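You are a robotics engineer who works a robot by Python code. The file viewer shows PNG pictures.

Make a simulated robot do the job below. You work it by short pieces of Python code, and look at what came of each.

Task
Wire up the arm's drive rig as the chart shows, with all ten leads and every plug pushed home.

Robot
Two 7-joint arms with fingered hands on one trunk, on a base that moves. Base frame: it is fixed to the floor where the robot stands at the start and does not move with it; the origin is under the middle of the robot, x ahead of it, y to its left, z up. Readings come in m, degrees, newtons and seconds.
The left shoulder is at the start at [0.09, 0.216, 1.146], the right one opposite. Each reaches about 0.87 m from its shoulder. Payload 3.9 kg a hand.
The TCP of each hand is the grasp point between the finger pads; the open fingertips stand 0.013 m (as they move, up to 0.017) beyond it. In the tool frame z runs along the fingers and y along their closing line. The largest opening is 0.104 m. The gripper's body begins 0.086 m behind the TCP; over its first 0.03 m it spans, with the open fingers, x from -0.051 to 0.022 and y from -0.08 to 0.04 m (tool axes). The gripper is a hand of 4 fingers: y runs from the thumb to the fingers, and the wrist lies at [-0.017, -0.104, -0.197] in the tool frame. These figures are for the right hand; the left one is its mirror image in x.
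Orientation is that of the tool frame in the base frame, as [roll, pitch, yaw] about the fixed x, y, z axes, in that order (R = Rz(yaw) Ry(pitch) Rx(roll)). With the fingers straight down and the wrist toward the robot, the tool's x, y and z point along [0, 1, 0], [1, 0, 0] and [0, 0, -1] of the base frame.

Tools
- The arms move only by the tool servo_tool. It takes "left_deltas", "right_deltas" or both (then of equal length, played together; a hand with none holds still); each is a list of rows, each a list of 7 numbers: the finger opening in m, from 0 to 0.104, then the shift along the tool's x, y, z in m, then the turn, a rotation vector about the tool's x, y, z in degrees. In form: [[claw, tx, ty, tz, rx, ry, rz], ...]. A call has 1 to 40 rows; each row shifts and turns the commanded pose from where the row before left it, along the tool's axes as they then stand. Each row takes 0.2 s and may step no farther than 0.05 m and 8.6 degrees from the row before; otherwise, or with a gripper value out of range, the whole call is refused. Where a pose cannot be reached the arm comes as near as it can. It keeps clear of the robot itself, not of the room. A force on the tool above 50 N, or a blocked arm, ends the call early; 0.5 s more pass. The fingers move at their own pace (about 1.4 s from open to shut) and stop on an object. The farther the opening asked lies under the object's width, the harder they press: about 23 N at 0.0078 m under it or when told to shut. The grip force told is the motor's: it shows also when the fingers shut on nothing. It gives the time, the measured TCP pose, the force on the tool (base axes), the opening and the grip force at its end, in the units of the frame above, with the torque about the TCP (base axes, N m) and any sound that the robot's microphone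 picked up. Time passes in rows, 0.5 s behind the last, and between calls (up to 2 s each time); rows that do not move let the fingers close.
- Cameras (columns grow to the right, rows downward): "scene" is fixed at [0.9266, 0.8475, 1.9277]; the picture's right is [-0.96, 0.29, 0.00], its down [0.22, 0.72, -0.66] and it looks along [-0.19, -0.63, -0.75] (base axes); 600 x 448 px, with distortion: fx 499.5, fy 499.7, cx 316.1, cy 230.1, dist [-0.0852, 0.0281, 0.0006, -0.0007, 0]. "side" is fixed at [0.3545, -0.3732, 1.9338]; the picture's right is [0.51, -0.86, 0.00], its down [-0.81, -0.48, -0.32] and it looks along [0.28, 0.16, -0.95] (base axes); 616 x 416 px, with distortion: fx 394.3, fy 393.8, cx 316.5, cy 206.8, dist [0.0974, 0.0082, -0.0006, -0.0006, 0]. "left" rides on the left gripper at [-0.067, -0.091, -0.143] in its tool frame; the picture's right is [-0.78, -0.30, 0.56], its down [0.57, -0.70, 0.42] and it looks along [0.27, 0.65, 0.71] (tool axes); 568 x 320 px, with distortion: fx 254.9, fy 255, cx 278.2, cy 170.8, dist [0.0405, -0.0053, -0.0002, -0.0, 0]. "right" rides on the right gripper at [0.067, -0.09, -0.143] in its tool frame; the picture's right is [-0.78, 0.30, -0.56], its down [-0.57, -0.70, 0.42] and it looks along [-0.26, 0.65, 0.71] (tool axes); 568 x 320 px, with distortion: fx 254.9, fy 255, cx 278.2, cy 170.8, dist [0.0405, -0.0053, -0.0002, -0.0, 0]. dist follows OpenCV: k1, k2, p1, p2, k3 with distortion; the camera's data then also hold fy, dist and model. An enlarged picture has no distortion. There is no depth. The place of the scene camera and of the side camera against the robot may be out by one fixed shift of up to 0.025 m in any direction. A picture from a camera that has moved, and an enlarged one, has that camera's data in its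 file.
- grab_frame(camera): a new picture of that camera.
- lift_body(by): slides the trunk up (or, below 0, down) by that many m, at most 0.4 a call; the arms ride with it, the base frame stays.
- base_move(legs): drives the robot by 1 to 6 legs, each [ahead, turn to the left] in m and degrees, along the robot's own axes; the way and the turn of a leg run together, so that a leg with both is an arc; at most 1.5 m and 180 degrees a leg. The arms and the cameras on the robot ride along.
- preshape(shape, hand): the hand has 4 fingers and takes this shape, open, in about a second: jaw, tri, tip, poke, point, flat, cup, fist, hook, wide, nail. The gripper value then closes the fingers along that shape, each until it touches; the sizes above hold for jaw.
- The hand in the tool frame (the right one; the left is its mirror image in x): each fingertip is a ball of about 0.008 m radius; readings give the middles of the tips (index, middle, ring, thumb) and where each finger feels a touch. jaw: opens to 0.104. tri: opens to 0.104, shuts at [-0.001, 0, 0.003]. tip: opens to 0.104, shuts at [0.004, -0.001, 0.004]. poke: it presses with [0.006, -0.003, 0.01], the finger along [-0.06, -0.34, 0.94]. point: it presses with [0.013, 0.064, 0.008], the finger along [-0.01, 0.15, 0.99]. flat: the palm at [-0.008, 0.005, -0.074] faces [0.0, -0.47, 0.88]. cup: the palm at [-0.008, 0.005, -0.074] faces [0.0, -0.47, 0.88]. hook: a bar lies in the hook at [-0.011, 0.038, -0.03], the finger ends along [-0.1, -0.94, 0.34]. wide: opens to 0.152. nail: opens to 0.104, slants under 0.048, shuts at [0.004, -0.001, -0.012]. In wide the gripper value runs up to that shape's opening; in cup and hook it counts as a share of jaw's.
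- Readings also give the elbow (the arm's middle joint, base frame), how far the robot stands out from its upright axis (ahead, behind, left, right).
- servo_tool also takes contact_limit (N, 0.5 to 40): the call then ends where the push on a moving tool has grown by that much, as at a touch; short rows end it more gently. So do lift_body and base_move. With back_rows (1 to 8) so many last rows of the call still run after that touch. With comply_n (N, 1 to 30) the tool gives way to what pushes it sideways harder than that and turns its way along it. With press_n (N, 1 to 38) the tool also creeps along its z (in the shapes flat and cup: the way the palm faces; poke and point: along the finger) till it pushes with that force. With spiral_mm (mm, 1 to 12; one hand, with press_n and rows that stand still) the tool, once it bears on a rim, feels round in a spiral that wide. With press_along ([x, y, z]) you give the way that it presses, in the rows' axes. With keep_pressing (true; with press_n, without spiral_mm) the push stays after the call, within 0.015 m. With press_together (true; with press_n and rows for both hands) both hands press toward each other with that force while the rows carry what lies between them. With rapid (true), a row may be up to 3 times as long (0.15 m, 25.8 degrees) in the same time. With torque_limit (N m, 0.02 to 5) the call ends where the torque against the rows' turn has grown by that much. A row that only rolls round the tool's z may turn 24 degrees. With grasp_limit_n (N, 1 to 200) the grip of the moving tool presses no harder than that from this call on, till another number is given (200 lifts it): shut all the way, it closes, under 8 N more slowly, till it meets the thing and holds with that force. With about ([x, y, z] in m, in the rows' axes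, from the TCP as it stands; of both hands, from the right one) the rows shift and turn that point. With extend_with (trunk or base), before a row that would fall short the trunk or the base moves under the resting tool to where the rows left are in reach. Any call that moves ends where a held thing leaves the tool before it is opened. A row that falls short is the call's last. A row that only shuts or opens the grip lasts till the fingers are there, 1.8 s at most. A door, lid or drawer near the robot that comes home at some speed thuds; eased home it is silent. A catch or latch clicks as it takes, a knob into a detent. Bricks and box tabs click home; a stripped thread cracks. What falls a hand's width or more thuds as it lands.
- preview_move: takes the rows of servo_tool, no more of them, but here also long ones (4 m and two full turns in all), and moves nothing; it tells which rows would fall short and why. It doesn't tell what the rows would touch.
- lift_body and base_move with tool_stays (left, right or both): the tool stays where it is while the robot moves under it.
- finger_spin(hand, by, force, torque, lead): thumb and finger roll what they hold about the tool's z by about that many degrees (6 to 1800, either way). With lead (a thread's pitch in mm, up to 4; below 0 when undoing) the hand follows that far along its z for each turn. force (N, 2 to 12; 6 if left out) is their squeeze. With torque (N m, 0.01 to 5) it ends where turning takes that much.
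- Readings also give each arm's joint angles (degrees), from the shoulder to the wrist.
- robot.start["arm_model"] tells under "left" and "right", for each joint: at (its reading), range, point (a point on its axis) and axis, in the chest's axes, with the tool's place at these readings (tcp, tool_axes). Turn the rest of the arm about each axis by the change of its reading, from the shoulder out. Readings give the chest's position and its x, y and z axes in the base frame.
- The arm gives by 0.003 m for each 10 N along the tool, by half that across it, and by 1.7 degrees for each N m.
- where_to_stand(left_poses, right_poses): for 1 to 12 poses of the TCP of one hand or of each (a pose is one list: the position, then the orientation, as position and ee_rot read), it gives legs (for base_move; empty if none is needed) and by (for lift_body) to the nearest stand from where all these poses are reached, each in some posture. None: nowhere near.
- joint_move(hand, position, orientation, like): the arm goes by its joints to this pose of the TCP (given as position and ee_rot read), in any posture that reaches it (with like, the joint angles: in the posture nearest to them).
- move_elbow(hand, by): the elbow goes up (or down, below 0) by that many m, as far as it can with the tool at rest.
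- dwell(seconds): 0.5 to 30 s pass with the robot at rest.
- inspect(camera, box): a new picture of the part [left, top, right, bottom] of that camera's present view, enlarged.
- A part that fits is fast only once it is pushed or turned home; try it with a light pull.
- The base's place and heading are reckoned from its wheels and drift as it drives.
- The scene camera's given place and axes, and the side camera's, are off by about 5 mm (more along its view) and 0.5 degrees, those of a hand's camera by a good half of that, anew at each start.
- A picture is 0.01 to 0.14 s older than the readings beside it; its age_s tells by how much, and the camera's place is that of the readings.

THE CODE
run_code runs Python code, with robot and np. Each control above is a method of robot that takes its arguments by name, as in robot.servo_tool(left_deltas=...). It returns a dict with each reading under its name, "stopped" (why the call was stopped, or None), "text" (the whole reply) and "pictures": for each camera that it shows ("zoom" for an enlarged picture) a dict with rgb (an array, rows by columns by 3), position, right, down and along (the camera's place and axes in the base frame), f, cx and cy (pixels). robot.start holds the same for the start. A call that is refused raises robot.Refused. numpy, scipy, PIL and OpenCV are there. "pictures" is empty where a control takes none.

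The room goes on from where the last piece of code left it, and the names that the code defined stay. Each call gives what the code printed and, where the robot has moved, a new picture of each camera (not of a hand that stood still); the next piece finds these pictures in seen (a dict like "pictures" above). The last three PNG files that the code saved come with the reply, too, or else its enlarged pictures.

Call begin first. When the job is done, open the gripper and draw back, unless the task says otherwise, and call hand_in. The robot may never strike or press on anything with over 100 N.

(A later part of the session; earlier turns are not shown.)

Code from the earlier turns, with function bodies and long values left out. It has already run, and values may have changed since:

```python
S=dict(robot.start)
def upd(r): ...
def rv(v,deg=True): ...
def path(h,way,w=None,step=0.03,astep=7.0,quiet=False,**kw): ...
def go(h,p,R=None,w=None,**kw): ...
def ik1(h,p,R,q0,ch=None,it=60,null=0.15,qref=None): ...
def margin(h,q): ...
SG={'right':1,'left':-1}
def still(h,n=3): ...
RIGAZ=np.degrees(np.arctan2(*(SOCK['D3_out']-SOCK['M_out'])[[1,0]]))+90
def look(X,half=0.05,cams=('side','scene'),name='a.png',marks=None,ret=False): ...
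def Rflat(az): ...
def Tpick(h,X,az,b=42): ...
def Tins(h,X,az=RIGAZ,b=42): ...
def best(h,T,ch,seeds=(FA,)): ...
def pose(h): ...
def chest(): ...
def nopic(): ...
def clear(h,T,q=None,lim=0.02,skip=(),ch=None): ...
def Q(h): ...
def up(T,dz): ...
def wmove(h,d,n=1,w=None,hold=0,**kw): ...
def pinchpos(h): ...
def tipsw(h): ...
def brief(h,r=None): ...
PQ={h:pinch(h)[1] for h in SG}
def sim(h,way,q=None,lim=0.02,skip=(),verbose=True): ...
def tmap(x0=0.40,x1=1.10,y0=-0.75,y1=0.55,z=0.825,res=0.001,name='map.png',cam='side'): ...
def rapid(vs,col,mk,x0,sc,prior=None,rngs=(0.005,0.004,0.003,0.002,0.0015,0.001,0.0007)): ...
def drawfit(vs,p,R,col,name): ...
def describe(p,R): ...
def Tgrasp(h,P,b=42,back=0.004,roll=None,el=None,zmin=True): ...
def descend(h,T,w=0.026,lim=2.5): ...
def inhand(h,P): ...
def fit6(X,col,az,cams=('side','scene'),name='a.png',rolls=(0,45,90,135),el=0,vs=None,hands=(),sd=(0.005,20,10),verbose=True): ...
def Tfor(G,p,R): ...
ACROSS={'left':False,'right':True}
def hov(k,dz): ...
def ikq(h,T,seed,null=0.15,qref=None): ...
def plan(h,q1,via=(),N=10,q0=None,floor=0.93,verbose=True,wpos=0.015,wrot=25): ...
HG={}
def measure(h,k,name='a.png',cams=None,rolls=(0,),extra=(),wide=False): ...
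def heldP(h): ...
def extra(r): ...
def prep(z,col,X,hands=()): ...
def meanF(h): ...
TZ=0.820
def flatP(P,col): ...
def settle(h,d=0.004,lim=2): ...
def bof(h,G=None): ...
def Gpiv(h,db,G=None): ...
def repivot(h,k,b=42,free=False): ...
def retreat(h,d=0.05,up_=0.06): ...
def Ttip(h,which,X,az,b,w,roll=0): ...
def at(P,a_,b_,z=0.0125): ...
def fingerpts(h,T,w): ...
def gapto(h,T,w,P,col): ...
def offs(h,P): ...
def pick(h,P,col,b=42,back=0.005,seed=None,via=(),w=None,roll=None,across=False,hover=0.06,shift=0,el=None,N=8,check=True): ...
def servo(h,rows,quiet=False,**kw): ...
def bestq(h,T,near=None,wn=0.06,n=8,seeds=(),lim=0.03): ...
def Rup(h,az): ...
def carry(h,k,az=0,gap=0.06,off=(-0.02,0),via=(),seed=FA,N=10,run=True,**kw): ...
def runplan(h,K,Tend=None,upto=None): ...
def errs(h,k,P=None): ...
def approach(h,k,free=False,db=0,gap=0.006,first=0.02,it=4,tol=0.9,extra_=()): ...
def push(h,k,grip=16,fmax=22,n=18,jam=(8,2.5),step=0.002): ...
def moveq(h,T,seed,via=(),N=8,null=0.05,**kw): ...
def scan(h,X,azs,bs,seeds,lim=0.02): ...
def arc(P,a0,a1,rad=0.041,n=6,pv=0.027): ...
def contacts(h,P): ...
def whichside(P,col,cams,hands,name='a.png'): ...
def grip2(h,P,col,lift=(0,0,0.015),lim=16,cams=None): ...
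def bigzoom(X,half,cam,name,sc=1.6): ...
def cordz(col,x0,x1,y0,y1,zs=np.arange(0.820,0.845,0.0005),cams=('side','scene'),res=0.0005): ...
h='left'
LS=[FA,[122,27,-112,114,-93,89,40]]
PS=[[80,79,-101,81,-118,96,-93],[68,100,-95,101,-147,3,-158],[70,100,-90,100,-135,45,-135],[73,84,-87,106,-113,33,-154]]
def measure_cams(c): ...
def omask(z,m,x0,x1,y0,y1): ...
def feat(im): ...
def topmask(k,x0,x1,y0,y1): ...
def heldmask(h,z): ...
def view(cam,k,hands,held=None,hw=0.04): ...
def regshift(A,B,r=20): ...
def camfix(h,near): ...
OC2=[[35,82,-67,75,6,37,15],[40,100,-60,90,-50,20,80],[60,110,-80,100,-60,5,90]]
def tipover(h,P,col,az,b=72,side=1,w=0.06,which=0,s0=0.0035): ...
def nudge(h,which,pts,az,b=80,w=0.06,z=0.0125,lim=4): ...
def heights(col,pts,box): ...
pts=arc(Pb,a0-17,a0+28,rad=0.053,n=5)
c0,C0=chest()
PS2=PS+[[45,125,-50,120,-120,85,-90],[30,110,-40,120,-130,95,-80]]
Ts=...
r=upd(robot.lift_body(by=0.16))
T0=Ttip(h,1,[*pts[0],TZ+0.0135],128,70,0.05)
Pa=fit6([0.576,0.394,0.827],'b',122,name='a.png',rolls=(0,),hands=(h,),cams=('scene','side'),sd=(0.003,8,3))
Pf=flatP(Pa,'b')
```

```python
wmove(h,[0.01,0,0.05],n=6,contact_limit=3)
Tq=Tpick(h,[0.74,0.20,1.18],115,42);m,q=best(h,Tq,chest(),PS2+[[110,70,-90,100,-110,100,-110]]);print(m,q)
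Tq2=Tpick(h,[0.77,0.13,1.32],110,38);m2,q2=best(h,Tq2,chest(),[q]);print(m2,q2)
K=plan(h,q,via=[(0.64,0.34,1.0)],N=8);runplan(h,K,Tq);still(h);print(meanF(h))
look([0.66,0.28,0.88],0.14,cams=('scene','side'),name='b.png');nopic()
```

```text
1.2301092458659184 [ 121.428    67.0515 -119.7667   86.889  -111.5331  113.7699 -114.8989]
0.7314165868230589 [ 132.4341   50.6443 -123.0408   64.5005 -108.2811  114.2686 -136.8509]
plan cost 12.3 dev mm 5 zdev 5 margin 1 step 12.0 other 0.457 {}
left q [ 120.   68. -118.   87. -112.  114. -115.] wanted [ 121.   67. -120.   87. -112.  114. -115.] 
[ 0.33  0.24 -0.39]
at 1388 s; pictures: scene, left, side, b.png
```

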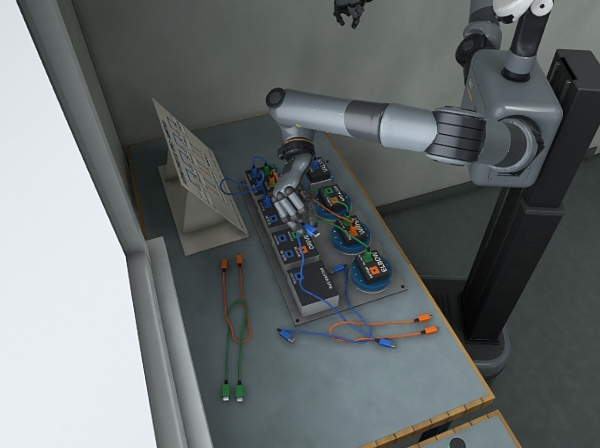

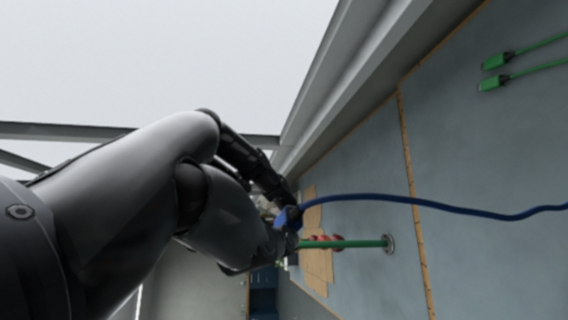

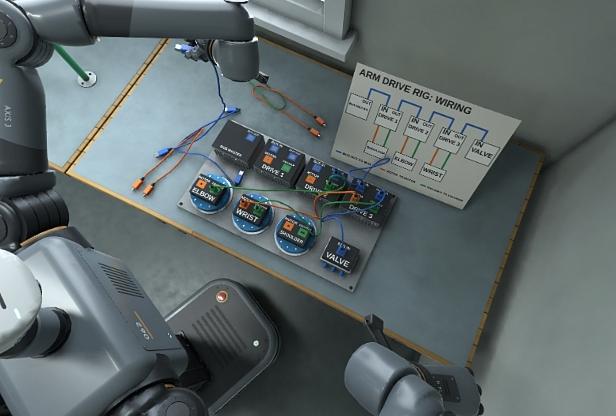

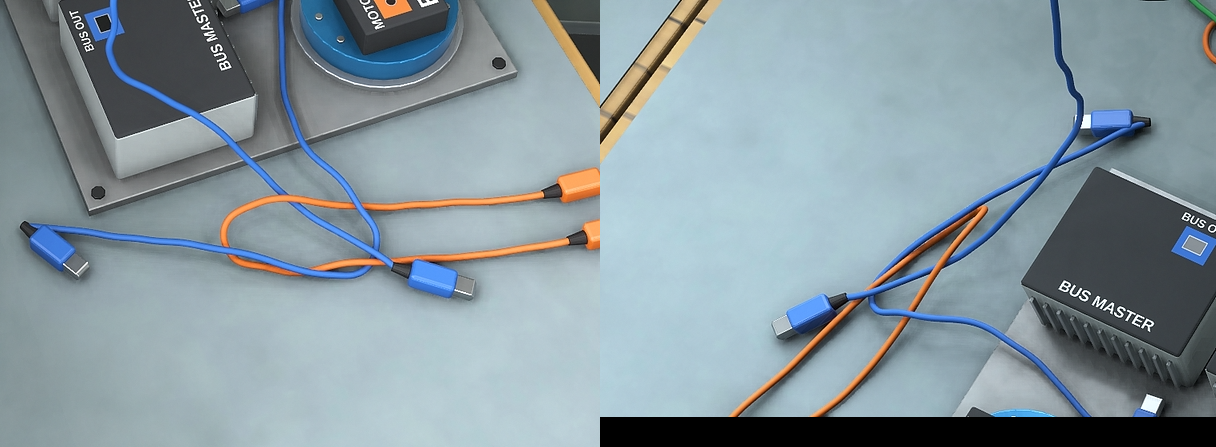

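```python
r=upd(robot.lift_body(by=0.13,contact_limit=3));print(chest()[0],extra(r));still(h);print(meanF(h))
look([0.66,0.26,0.86],0.12,cams=('scene','side'),name='b.png');nopic()
```

```text
[ 0.1145 -0.0012  1.3597] 
[ 0.19 -0.12 -0.28]
at 1398 s; pictures: scene, right, left, side, b.png
```

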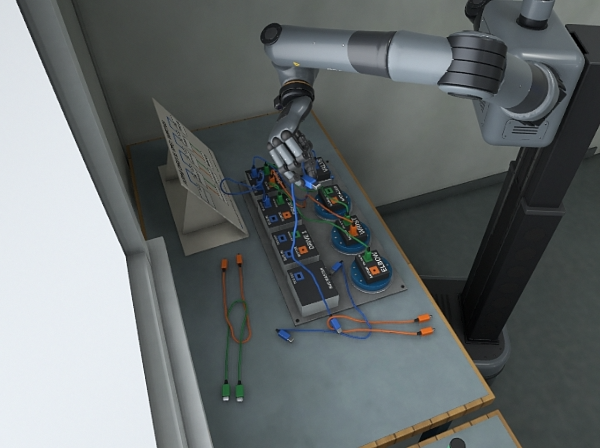

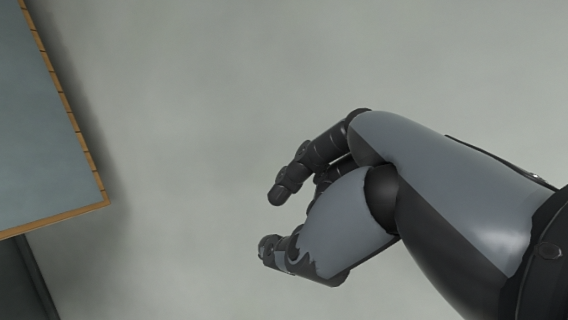

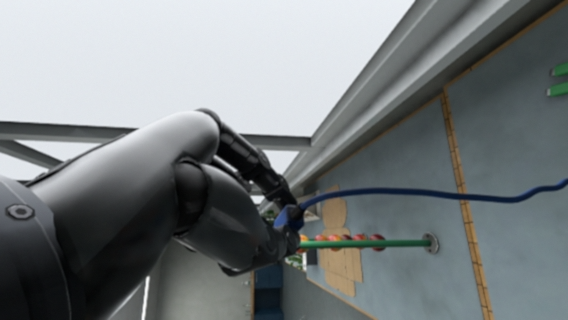

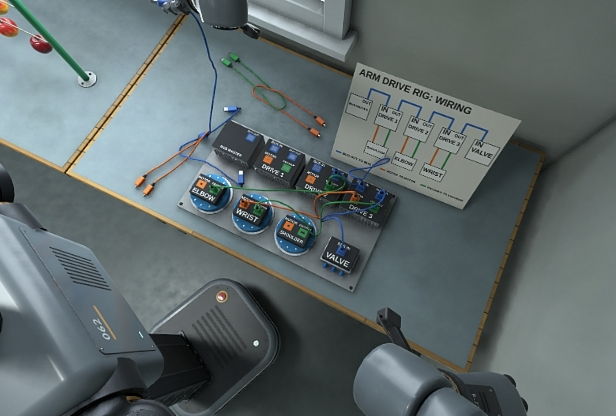

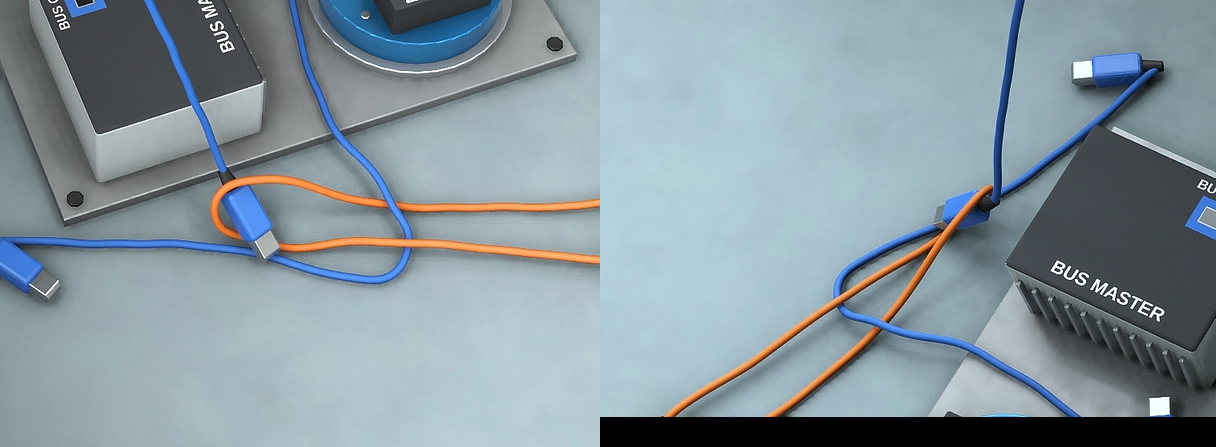

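```python
r=upd(robot.lift_body(by=0.06,contact_limit=3));print(chest()[0],extra(r));still(h);print(meanF(h))
look([0.66,0.26,0.86],0.12,cams=('scene','side'),name='b.png');nopic()
```

```text
[0.1149 0.0002 1.4192] 
[-0.07  0.37 -0.72]
at 1405 s; pictures: scene, right, left, side, b.png
```

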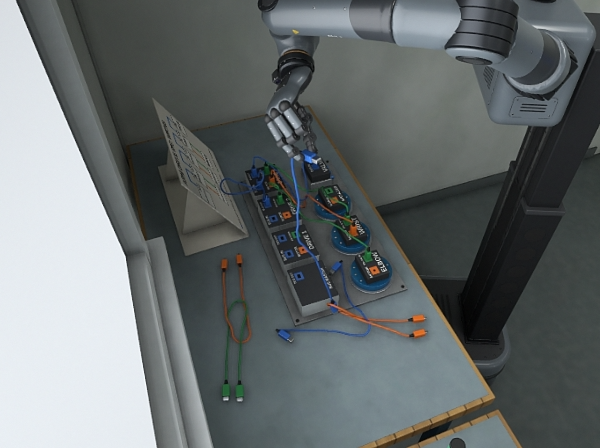

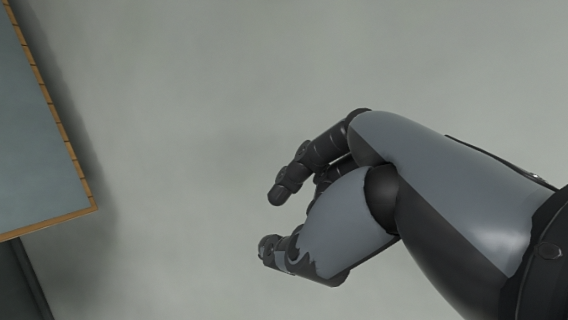

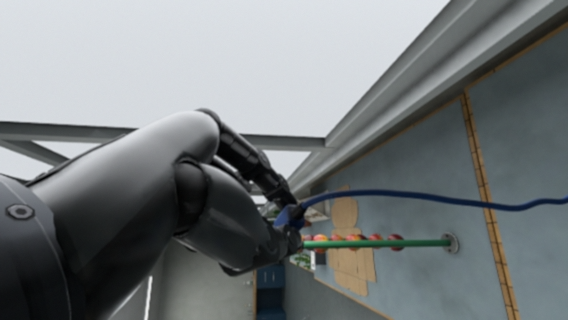

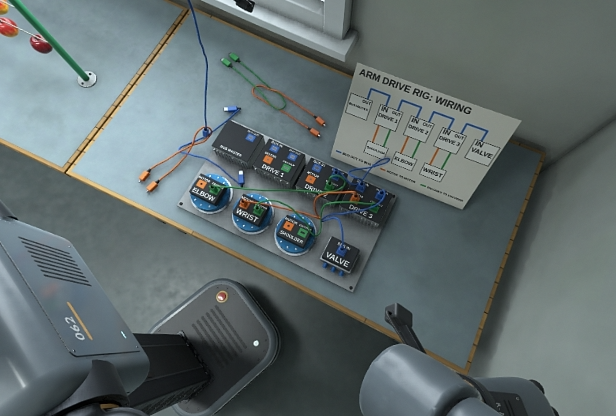

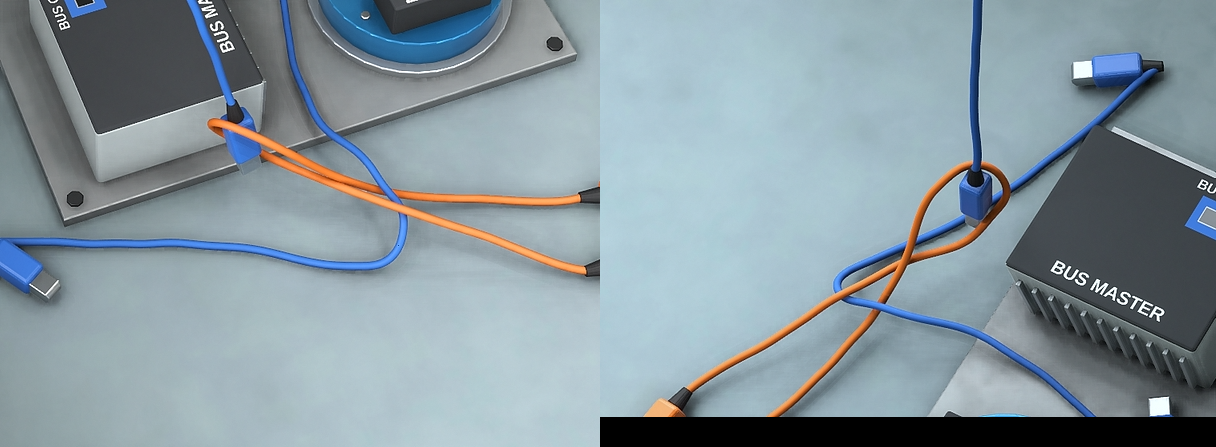

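```python
X=pinchpos(h);print(X)
T=Tpick(h,X+[-0.04,-0.045,0.008],100,46);sim(h,[T])
r=go(h,*T,step=0.006,astep=2,quiet=True);still(h);brief(h,r);print(meanF(h))
look([0.66,0.24,0.87],0.12,cams=('scene','side'),name='b.png');nopic()
```

```text
[0.7406 0.2    1.3693]
sim margin 2 err 0.0 q [ 127   72 -115  104 -112  111 -113] {}
left p=[0.7003, 0.1574, 1.3822] F=[-0.5, -0.3, 0.0] w=0.0089 g=7.1 q=[130, 71, -120, 104, -110, 109, -112] | left_touch: [[-0.0059, 0.0074, 0.0051], -, -, [-0.0005, -0.0069, 0.0032]]
[-0.22 -0.09 -0.61]
at 1408 s; pictures: scene, left, side, b.png
```

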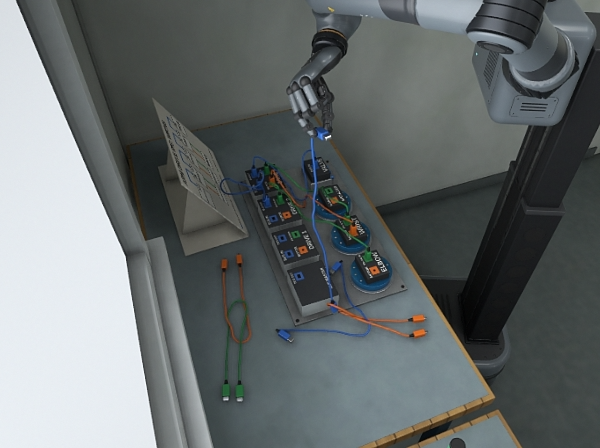

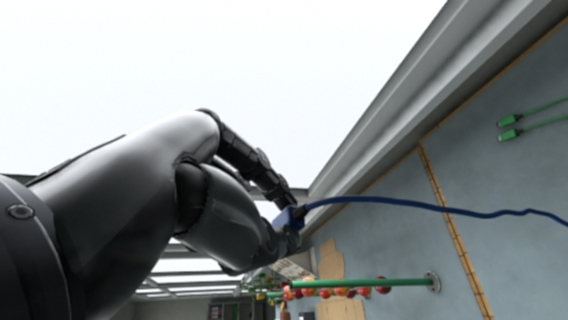

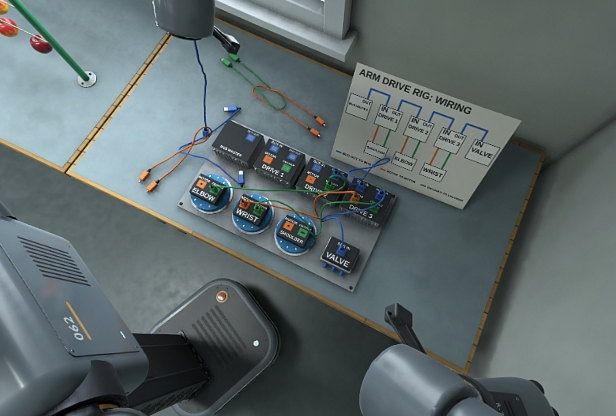

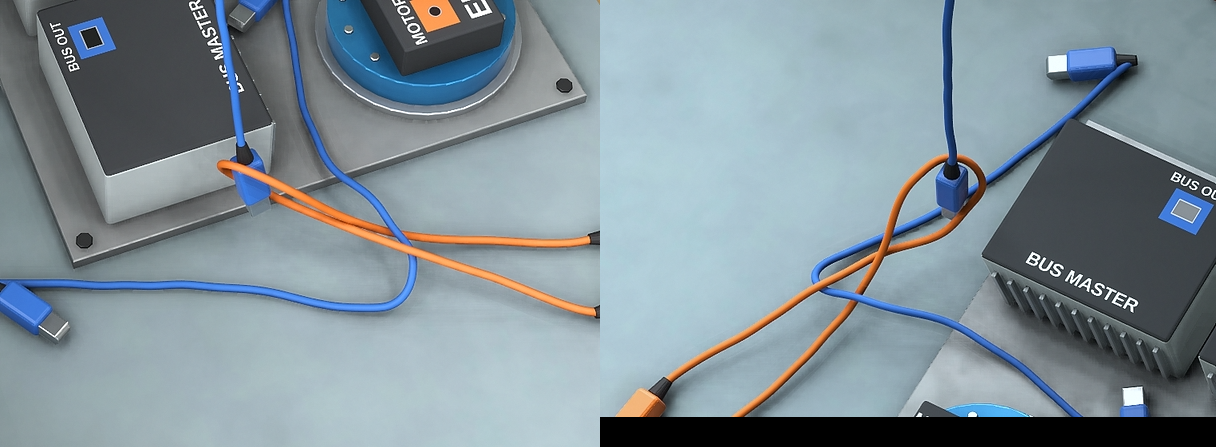

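```python
import inspect as _ins
print(pose('left'),Q('left'),chest())
```

```text
(array([0.7008, 0.1549, 1.3822]), array([[-0.3795,  0.9191, -0.106 ],
       [ 0.6389,  0.3432,  0.6885],
       [ 0.6691,  0.1936, -0.7175]])) [ 129.7   71.3 -119.6  103.8 -109.8  109.2 -112.3] (array([ 0.1152, -0.0003,  1.4208]), array([[ 0.9418,  0.3363, -0.    ],
       [-0.3363,  0.9418, -0.0001],
       [-0.0001,  0.0001,  1.    ]]))
at 1408 s; pictures: none, as the robot has not moved
```

```python
look([0.68,0.235,0.89],0.12,name='a.png')
tmap(0.40,1.05,-0.25,0.55,name='map.png')
nopic()
```

```text
at 1411 s; pictures: a.png, map.png
```

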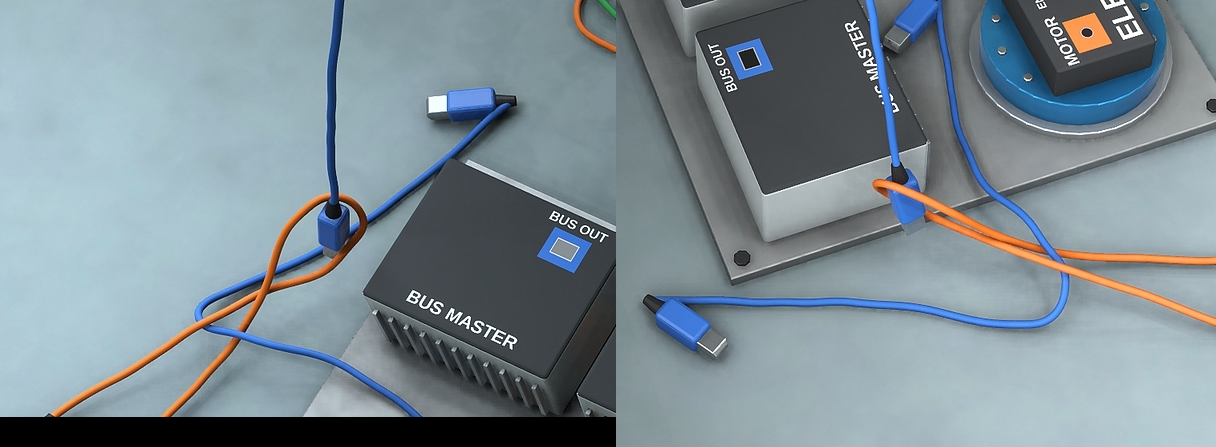

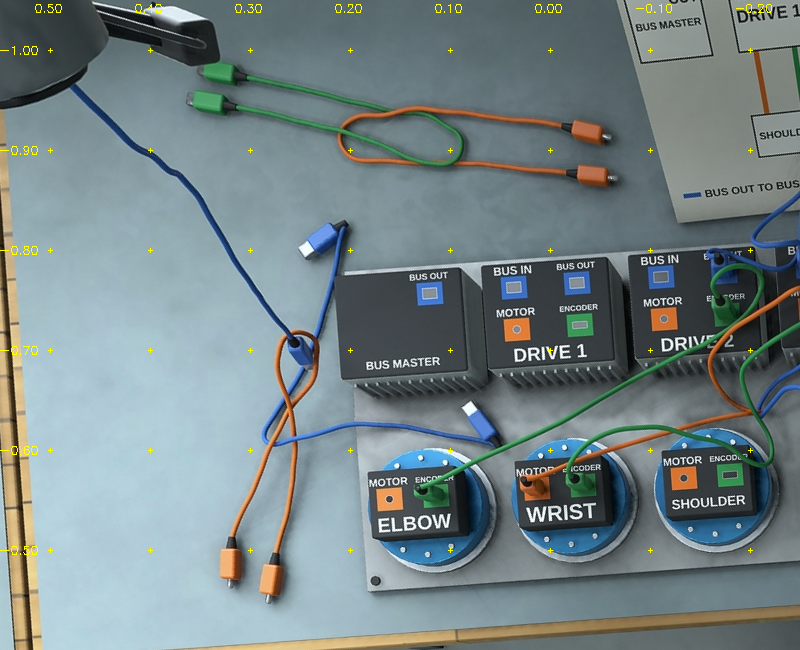

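```python
h='left';p,R=pose(h)
for d in ([-0.10,0.08,-0.01],[-0.12,0.10,-0.01],[-0.12,0.04,-0.01],[-0.08,0.12,-0.01]):
    print(d);sim(h,[(p+d,R)])
    print(d,'yaw -25');sim(h,[(p+d,rv([0,0,-25])@R)])
    print(d,'yaw +25');sim(h,[(p+d,rv([0,0,25])@R)])
```

```text
[-0.1, 0.08, -0.01]
sim margin 0 err 0.034 q [ 138   97 -123  131 -117  115 -113] {}
[-0.1, 0.08, -0.01] yaw -25
sim margin 0 err 0.0292 q [ 129  120 -105  144 -127  104 -138] {}
[-0.1, 0.08, -0.01] yaw +25
sim margin 0 err 0.0134 q [ 148   76 -145  113  -95  115  -94] {}
[-0.12, 0.1, -0.01]
sim margin 0 err 0.0646 q [ 139  105 -121  136 -120  115 -117] {}
[-0.12, 0.1, -0.01] yaw -25
sim margin 0 err 0.08 q [ 122  130  -96  144 -126  102 -143] {}
[-0.12, 0.1, -0.01] yaw +25
sim margin 0 err 0.0495 q [ 153   82 -147  118  -98  115  -95] {}
[-0.12, 0.04, -0.01]
sim margin 0 err 0.0186 q [ 143   85 -127  130 -106  115 -102] {}
[-0.12, 0.04, -0.01] yaw -25
sim margin 0 err 0.0277 q [ 133  107 -108  144 -120  110 -126] {}
[-0.12, 0.04, -0.01] yaw +25
sim margin 0 err 0.0107 q [ 147   69 -143  114  -86  115  -88] {}
[-0.08, 0.12, -0.01]
sim margin 0 err 0.0203 q [ 130  107 -115  131 -126  115 -123] {}
[-0.08, 0.12, -0.01] yaw -25
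sim margin 0 err 0.0075 q [ 124  129 -103  144 -131   97 -147] {}
[-0.08, 0.12, -0.01] yaw +25
sim margin 0 err 0.0222 q [ 148   84 -145  111 -104  115 -101] {}
at 1411 s; pictures: none, as the robot has not moved
```

```python
res=[]
for yaw in (-20,0,20,40,60):
  for pit in (-40,-20,0,20):
    for rol in (-20,0,20):
        R2=rv([0,0,yaw])@rv([0,pit,0])@rv([rol,0,0])@R
        T=(p+[-0.11,0.09,-0.01],R2);q,e=ik1(h,*T,Q(h),it=30,null=0.1)
        if e<0.002:res.append((round(margin(h,q)),yaw,pit,rol,q.round().astype(int).tolist()))
res.sort(reverse=True)
for r in res[:12]:print(r)
print(heldP(h))
```

```text
(9, -20, 20, -20, [108, 115, -86, 126, -100, 106, -146])
(5, 0, 0, -20, [108, 117, -83, 133, -108, 110, -118])
(5, -20, 0, -20, [104, 130, -78, 139, -105, 92, -138])
(2, -20, 20, 0, [113, 109, -92, 135, -115, 113, -146])
(0, 0, 20, -20, [110, 108, -91, 119, -99, 115, -129])
(array([0.7003, 0.16  , 1.3742]), array([[-0.2359, -0.9688,  0.0756],
       [ 0.9709, -0.2318,  0.0598],
       [-0.0404,  0.0875,  0.9953]]))
at 1411 s; pictures: none, as the robot has not moved
```

```python
res=[]
for d in ([-0.07,0.12,-0.005],[-0.09,0.13,-0.005]):
 for yaw in (-20,0,20):
  for pit in (-20,0,20):
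    for rol in (-40,-20,0):
        R2=rv([0,0,yaw])@rv([0,pit,0])@rv([rol,0,0])@R
        q,mm,e,w=sim(h,[(p+d,R2)],verbose=False)
        if e<0.003:res.append((round(margin(h,q)),round(mm),d,yaw,pit,rol,q.round().astype(int).tolist()))
res.sort(reverse=True)
for r in res[:12]:print(r)
```

```text
(19, 8, [-0.07, 0.12, -0.005], 0, 0, -40, [121, 128, -98, 122, -102, 95, -128])
(16, 10, [-0.07, 0.12, -0.005], -20, 20, -40, [119, 118, -101, 108, -91, 99, -154])
(15, 8, [-0.09, 0.13, -0.005], -20, 20, -40, [116, 122, -97, 111, -90, 100, -155])
(14, 7, [-0.09, 0.13, -0.005], 0, 0, -40, [117, 133, -94, 125, -100, 95, -130])
(13, 11, [-0.07, 0.12, -0.005], -20, 0, -40, [120, 134, -98, 121, -95, 85, -151])
(13, 9, [-0.07, 0.12, -0.005], -20, 0, -20, [123, 130, -99, 131, -113, 92, -146])
(12, 8, [-0.07, 0.12, -0.005], -20, 20, -20, [123, 115, -103, 118, -105, 103, -154])
(11, 7, [-0.09, 0.13, -0.005], -20, 20, -20, [120, 120, -98, 122, -105, 104, -155])
(10, 8, [-0.07, 0.12, -0.005], 0, 20, -40, [119, 115, -102, 105, -91, 105, -135])
(10, 6, [-0.07, 0.12, -0.005], 20, 0, -40, [122, 122, -100, 119, -104, 105, -107])
(9, 8, [-0.09, 0.13, -0.005], -20, 0, -20, [118, 135, -93, 135, -111, 92, -148])
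(9, 7, [-0.09, 0.13, -0.005], 0, 20, -40, [116, 120, -98, 109, -92, 106, -136])
at 1411 s; pictures: none, as the robot has not moved
```

```python
R2=rv([0,0,-8])@rv([0,8,0])@rv([-32,0,0])@R
q,mm,e,w=sim(h,[(p+[-0.08,0.125,-0.02],R2)])
if e<0.003:
    path(h,[(p+[-0.08,0.125,-0.02],R2)],step=0.01,astep=3)
    still(h) if False else None
    robot.dwell(seconds=1.5)
look([0.66,0.235,0.88],0.12,name='a.png');nopic()
```

```text
sim margin 8 err 0.0 q [ 120  125 -100  122 -103   98 -138] {}
left p=[0.6195, 0.2823, 1.3625] F=[-0.2, -0.5, 0.3] w=0.0089 g=6.9 q=[139, 127, -116, 121, -108, 103, -140] | left_touch: [[-0.006, 0.007, 0.0033], -, -, [0.0, -0.0078, 0.0036]]
at 1418 s; pictures: scene, left, side, a.png
```

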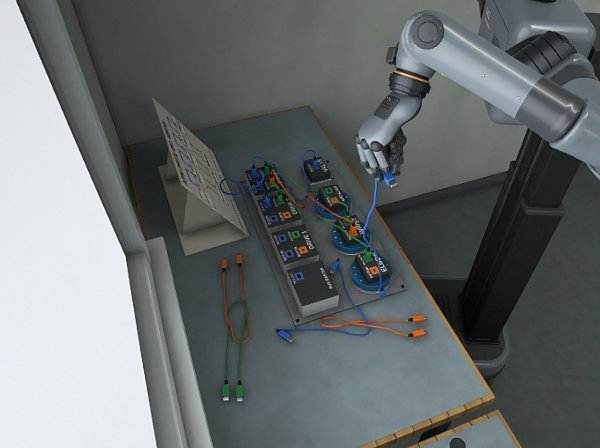

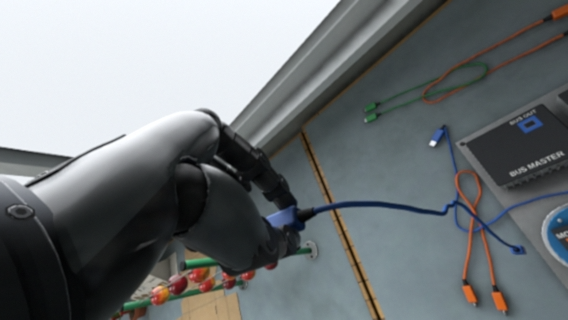

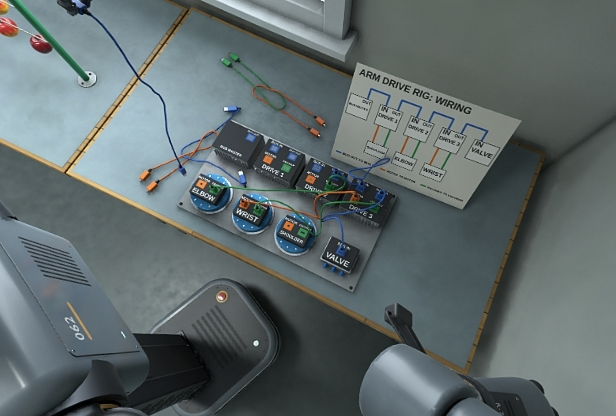

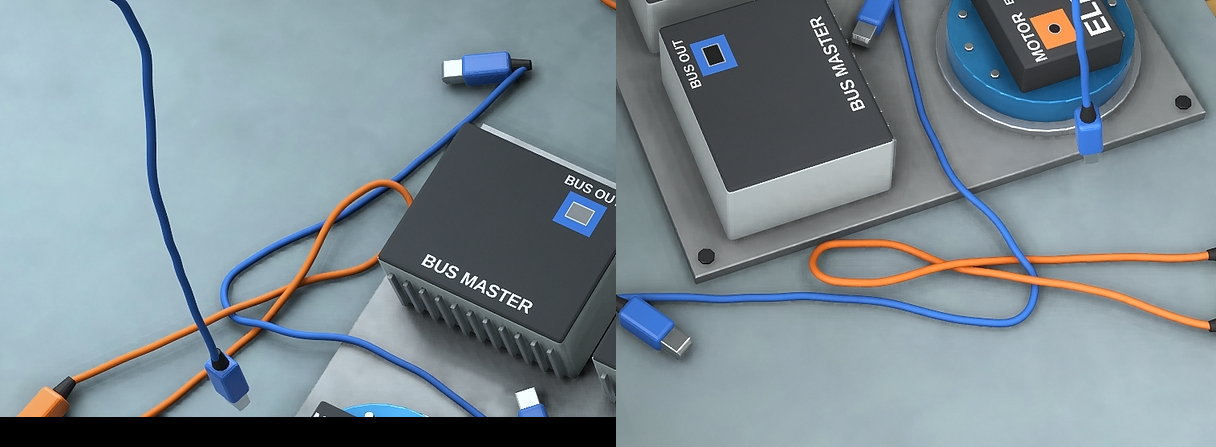

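```python
R0=R.copy();p0,R1=pose(h)
way=[(np.array([0.70,0.36,1.375]),R1),(np.array([0.765,0.41,1.35]),R1),(np.array([0.765,0.39,1.31]),R1),(np.array([0.76,0.30,1.24]),R1),(np.array([0.75,0.18,1.16]),R0)]
for n in range(1,6):sim(h,way[:n])
print(pose('right'))
```

```text
sim margin 18 err 0.0 q [ 113  120  -99  100 -103   89 -153] {}
sim margin 11 err 0.0 q [ 101  112  -97   82  -99   77 -161] {}
sim margin 11 err 0.0 q [  96  111  -96   87 -100   73 -155] {}
sim margin 11 err 0.0 q [  86  103  -91   96 -105   71 -136] {}
sim margin 11 err 0.0 q [  85   65  -98   94 -133  103 -102] {}
(array([ 0.3807, -0.5858,  1.3942]), array([[ 0.7838,  0.5852, -0.2079],
       [ 0.5289, -0.8044, -0.2706],
       [-0.3256,  0.1021, -0.94  ]]))
at 1418 s; pictures: none, as the robot has not moved
```

```python
path(h,way[:2],step=0.01,astep=3);robot.dwell(seconds=2)
print(S.get('left_elbow'))
look([0.75,0.36,0.87],0.12,name='a.png');nopic()
```

```text
left p=[0.7635, 0.4118, 1.3512] F=[-0.2, 0.4, -0.5] w=0.0087 g=6.9 q=[129, 112, -123, 82, -102, 78, -161] | left_touch: [[-0.0056, 0.0082, 0.0039], -, -, [-0.0013, -0.0066, 0.0026]]
[0.3709, 0.4348, 1.5272]
at 1427 s; pictures: scene, left, side, a.png
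```

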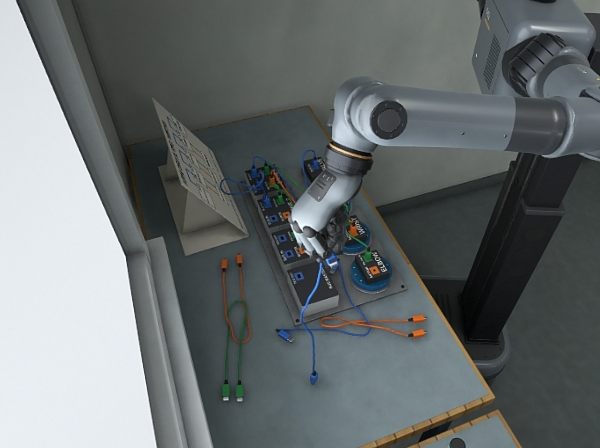

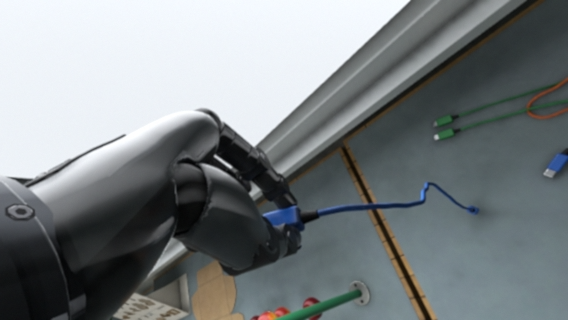

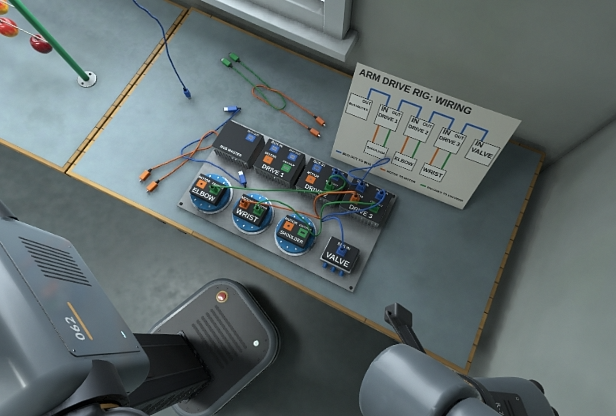

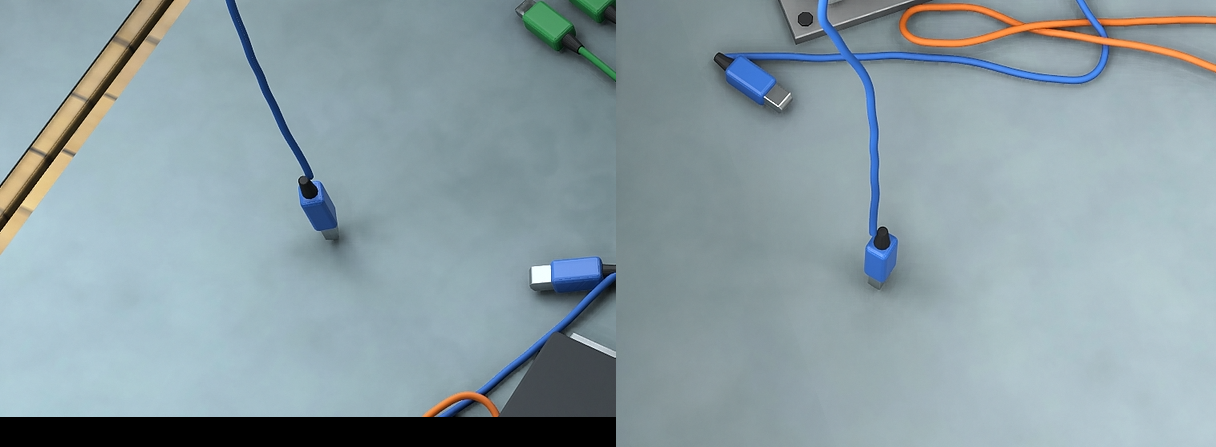

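```python
way=[(np.array([0.765,0.25,1.335]),R1),(np.array([0.76,0.17,1.26]),R1),(np.array([0.75,0.13,1.17]),R0)]
q,mm,e,w=sim(h,way)
if e<0.003:path(h,way,step=0.01,astep=3)
robot.dwell(seconds=1)
look([0.75,0.33,0.85],0.12,name='a.png');nopic()
```

```text
sim margin 13 err 0.0 q [  94   55 -107   88 -124  102  -99] {}
left p=[0.7478, 0.1334, 1.1698] F=[0.1, -0.3, -0.5] w=0.0086 g=7.2 q=[105, 49, -125, 87, -112, 93, -94] | left_touch: [[-0.0059, 0.0086, 0.0044], -, -, [-0.0008, -0.0072, 0.0032]]
at 1439 s; pictures: scene, left, side, a.png
```

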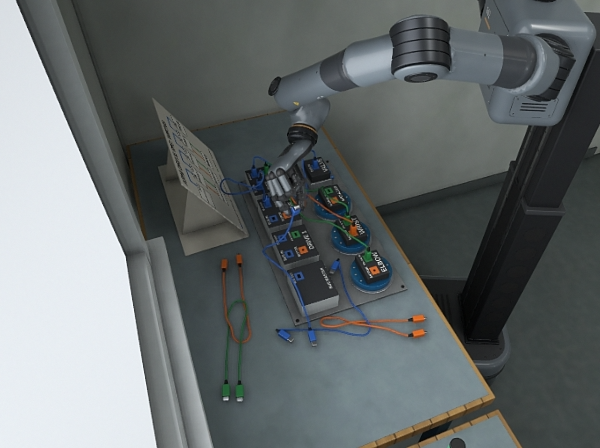

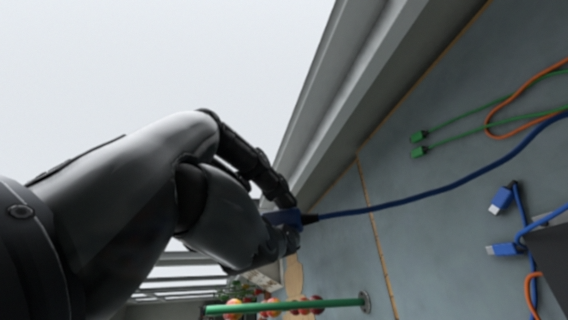

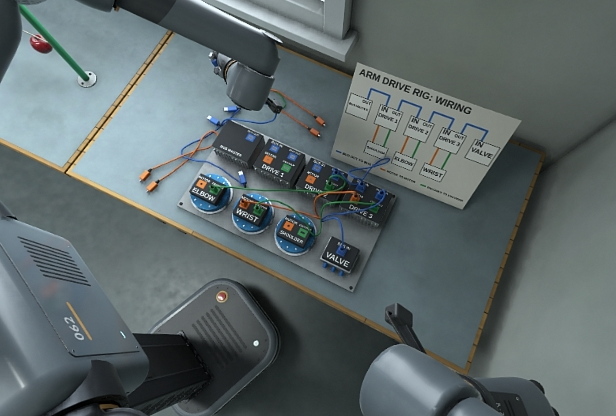

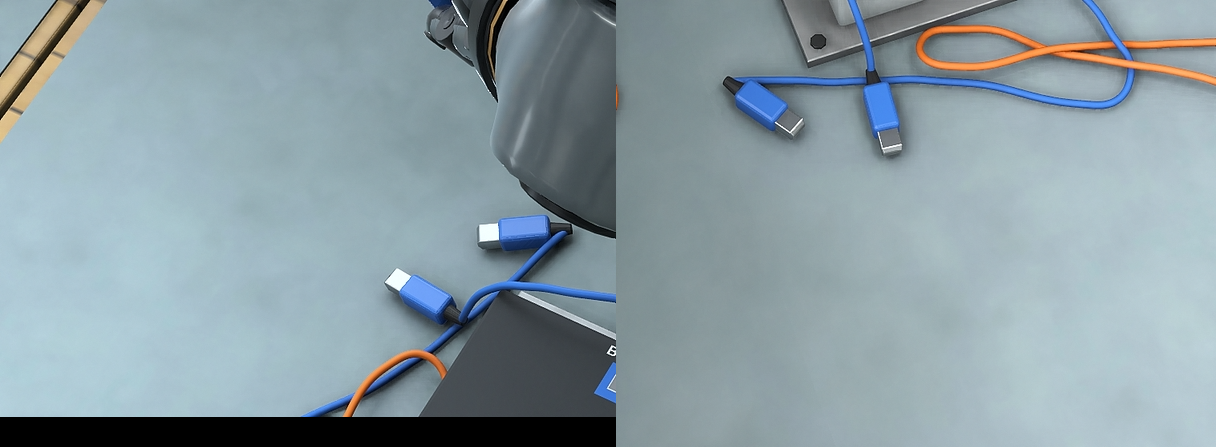

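```python
r=robot.lift_body(by=-0.19,tool_stays='left');upd(r);print(r.get('stopped'),chest()[0],pose(h)[0],Q(h),pose('right')[0])
carry(h,'D1_out',az=0,seed=[95,30,-114,72,-100,90,25],run=False)
nopic()
```

```text
None [ 0.1146 -0.0013  1.2313] [0.7482 0.1314 1.1691] [ 126.1   61.  -123.1   91.2 -107.2  102.1 -112.8] [ 0.3793 -0.5856  1.2045]
ins q [  92.   23. -114.   62.  -99.   94.   24.] margin 21
plan cost 1.8 dev mm 1 zdev 1 margin 11 step 14.0 other 0.31 {}
at 1442 s; pictures: scene, right, side
```

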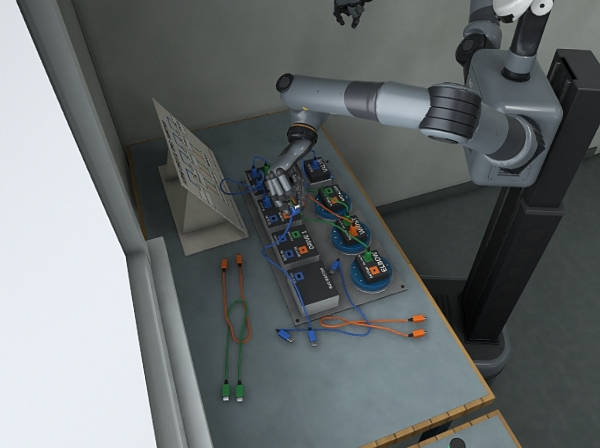

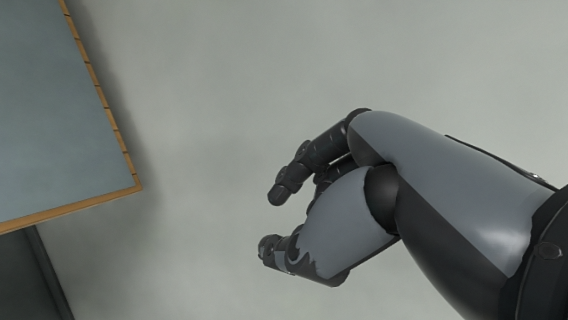

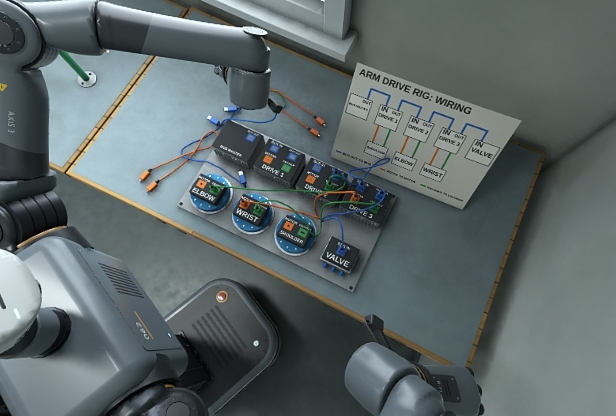

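```python
runplan(h,carry.K,carry.T)
measure_cams(('left','scene','side'))
measure(h,'D1_out',wide=True);nopic()
```

```text
left q [ 101.   29. -114.   73.  -94.   99.   26.] wanted [ 100.   29. -113.   73.  -95.   99.   26.] 
D1_out: tip dx -13.8 dy 1.3 dz 61.4 | lean x 14.8 y 3.5 twist 9.8 | b 28 ['left', 'scene'] [0.2 9.8] g 7.1
at 1452 s; pictures: scene, left, side, a.png
```

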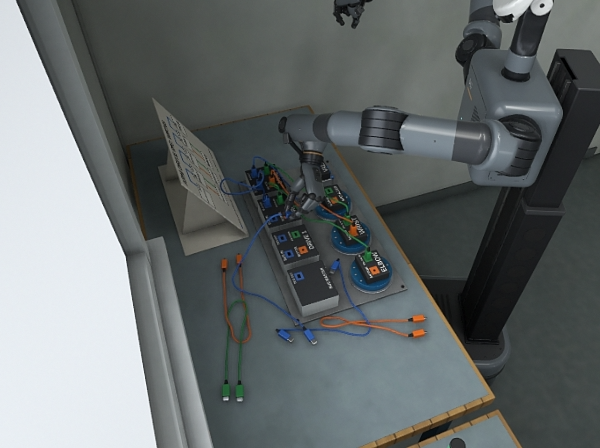

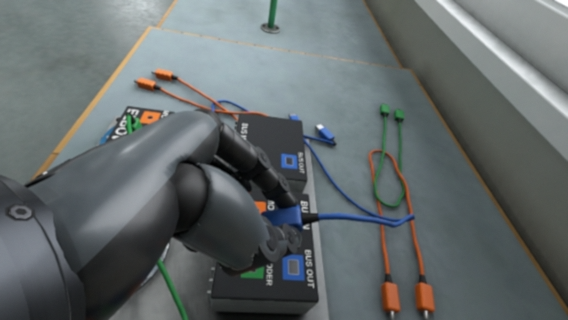

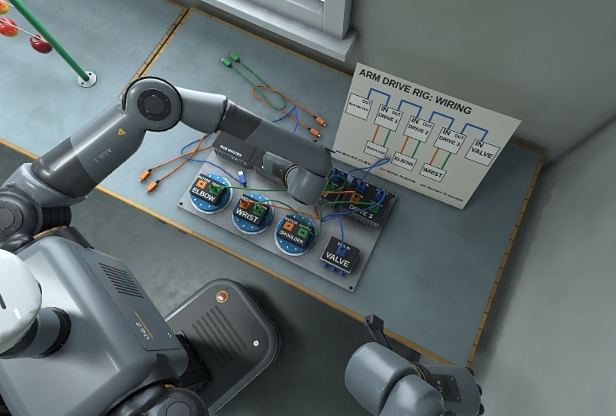

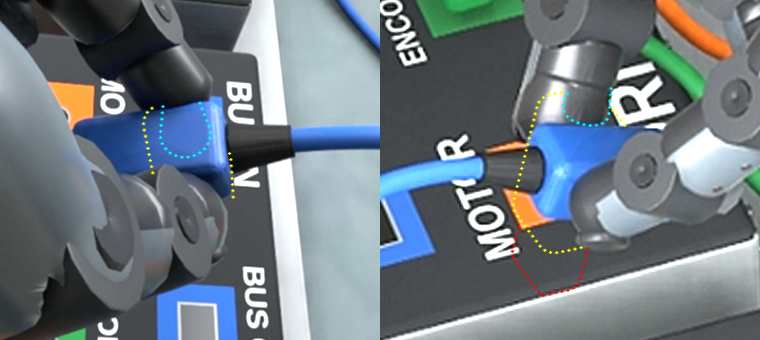

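```python
p,R=pose(h);c=pinchpos(h)
vs=[prep(z,'b',c,(h,)) for z in look(c,0.04,cams=('left','scene'),name=None)]
def Pfromb(h,b,back=0.005):
    p,R=pose(h);Rq=R@PQ[h];n=Rq@np.array([-SG[h]*np.sin(np.radians(b)),0,np.cos(np.radians(b))]);u=Rq[:,1]
    return pinchpos(h)+n*back,np.array([n,u,np.cross(n,u)]).T
sols=[]
for b in (85,100,115,130):
    P0=Pfromb(h,b,0.008)
    mk=lambda x:(P0[0]+x[:3],P0[1]@rv([0,x[4],x[5]])@rv([x[3],0,0]));prior=lambda x:np.r_[x[:3]/0.004,x[3]/30,x[4:]/12]
    y,s,sv=rapid(vs,'b',mk,[0,0,0,0,0,0],np.array([.001,.001,.001,5,4,4]),prior,rngs=(0.003,0.0025,0.002,0.0015,0.001,0.0007,0.0007))
    P=mk(y);sols.append((s,P));print(b,round(s,1),sv,describe(*P),round(bof(h,inhand(h,P))))
P=max(sols,key=lambda s:s[0])[1];drawfit(vs,*P,'b','a.png');print(contacts(h,P));nopic()
```

```text
85 14.9 [14.   1.7] p=[ 0.72   -0.0441  0.9666] az=171.5 el=-40.8 roll=-18.8 91
100 23.5 [16.3  8.2] p=[ 0.7196 -0.0442  0.9678] az=179.6 el=-28.5 roll=-36.2 104
115 45.0 [21.8 23.9] p=[ 0.7199 -0.0444  0.9669] az=-173.9 el=-21.7 roll=-9.9 112
130 42.4 [21.7 23. ] p=[ 0.7198 -0.0444  0.9671] az=-173.8 el=-21.0 roll=-11.7 112
[array([-5.2,  7.3, -2.2]), array([-5.6, -7.5, -4.3])]
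at 1452 s; pictures: a.png
```

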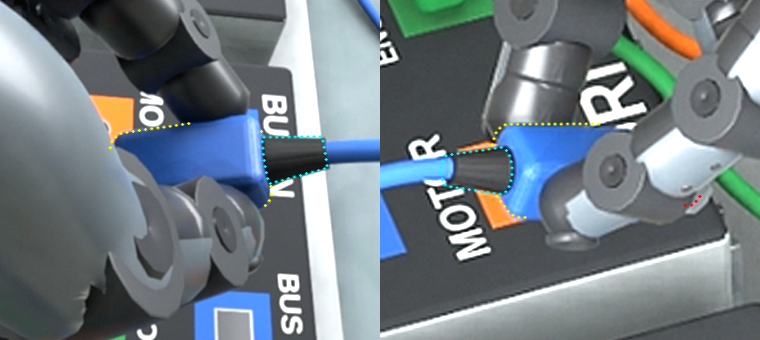

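```python
HG[h]=inhand(h,P)
Tl=Tfor(HG[h],np.array([0.78,0.37,TZ+0.007]),Rflat(105) if (Rflat(105)[:,2]@np.array([0,0,1]))*(P[1][2,2])>0 else Rflat(105)@rv([180,0,0]))
print(Tl[1].round(2),P[1].round(2),clear(h,Tl,None,0.015))
print(best(h,Tl,chest(),seeds=(PS,PS2,Q(h))),best(h,up(Tl,0.08),chest(),seeds=(PS,PS2,Q(h))))
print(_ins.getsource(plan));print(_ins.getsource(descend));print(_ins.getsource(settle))
```

```text
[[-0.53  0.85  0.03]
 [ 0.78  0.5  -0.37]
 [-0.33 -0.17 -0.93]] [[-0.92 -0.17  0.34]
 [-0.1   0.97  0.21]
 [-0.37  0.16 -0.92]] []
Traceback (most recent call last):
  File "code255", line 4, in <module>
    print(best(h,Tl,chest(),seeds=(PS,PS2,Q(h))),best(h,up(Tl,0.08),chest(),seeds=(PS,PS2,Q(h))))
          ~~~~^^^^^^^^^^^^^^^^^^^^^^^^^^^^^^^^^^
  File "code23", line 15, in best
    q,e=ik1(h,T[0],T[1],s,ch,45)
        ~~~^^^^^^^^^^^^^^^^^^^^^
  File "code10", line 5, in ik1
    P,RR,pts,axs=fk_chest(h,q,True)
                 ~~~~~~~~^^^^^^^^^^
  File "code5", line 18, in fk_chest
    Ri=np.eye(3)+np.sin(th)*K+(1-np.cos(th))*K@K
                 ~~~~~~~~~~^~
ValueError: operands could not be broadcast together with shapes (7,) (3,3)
at 1452 s; pictures: none, as the robot has not moved
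```

```python
print(PS,PS2,OC2,LS)
SA=list(PS)+list(PS2)
print(best(h,Tl,chest(),seeds=SA),best(h,up(Tl,0.08),chest(),seeds=SA))
```

```text
[[80, 79, -101, 81, -118, 96, -93], [68, 100, -95, 101, -147, 3, -158], [70, 100, -90, 100, -135, 45, -135], [73, 84, -87, 106, -113, 33, -154]] [[80, 79, -101, 81, -118, 96, -93], [68, 100, -95, 101, -147, 3, -158], [70, 100, -90, 100, -135, 45, -135], [73, 84, -87, 106, -113, 33, -154], [45, 125, -50, 120, -120, 85, -90], [30, 110, -40, 120, -130, 95, -80]] [[35, 82, -67, 75, 6, 37, 15], [40, 100, -60, 90, -50, 20, 80], [60, 110, -80, 100, -60, 5, 90]] [[80, 60, -80, 90, -130, 80, -30], [122, 27, -112, 114, -93, 89, 40]]
(34.395601487402786, array([  12.1319,   91.0358,  -49.0565,   73.2766,  -78.6585,   22.6477, -137.6044])) (34.03974619855089, array([  12.7606,  103.3063,  -48.5197,   81.4989,  -70.6224,   25.7017, -137.9603]))
at 1452 s; pictures: none, as the robot has not moved
```

```python
q=ikq(h,up(Tl,0.08),[73,84,-87,106,-113,33,-154]);print(q.round(),margin(h,q))
K=plan(h,q,via=[(0.76,0.0,1.04),(0.78,0.25,1.0)],N=12)
```

```text
[  21.  104.  -59.   82.  -69.   24. -139.] 33.14544652235159
plan cost 6.1 dev mm 6 zdev 9 margin 16 step 22.0 other 0.309 {}
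at 1452 s; pictures: none, as the robot has not moved
```

```python
runplan(h,K,up(Tl,0.08))
go(h,*up(Tl,0.012),step=0.01,quiet=True)
r=go(h,*up(Tl,-0.002),step=0.002,contact_limit=2,quiet=True);print(r.get('stopped'),tipsw(h)[:,2],meanF(h))
look([0.78,0.33,0.83],0.12,name='a.png');nopic()
```

```text
left q [  22.  104.  -60.   82.  -68.   24. -139.] wanted [  21.  104.  -59.   82.  -69.   24. -139.] 
stopped in row 8 (left hand): the force on the tool changed by as much as was asked; the commanded pose now lies on the row's line, as far along as the tool got [0.8307 0.833 ] [-0.22 -0.09 -0.61]
at 1469 s; pictures: scene, left, side, a.png
```

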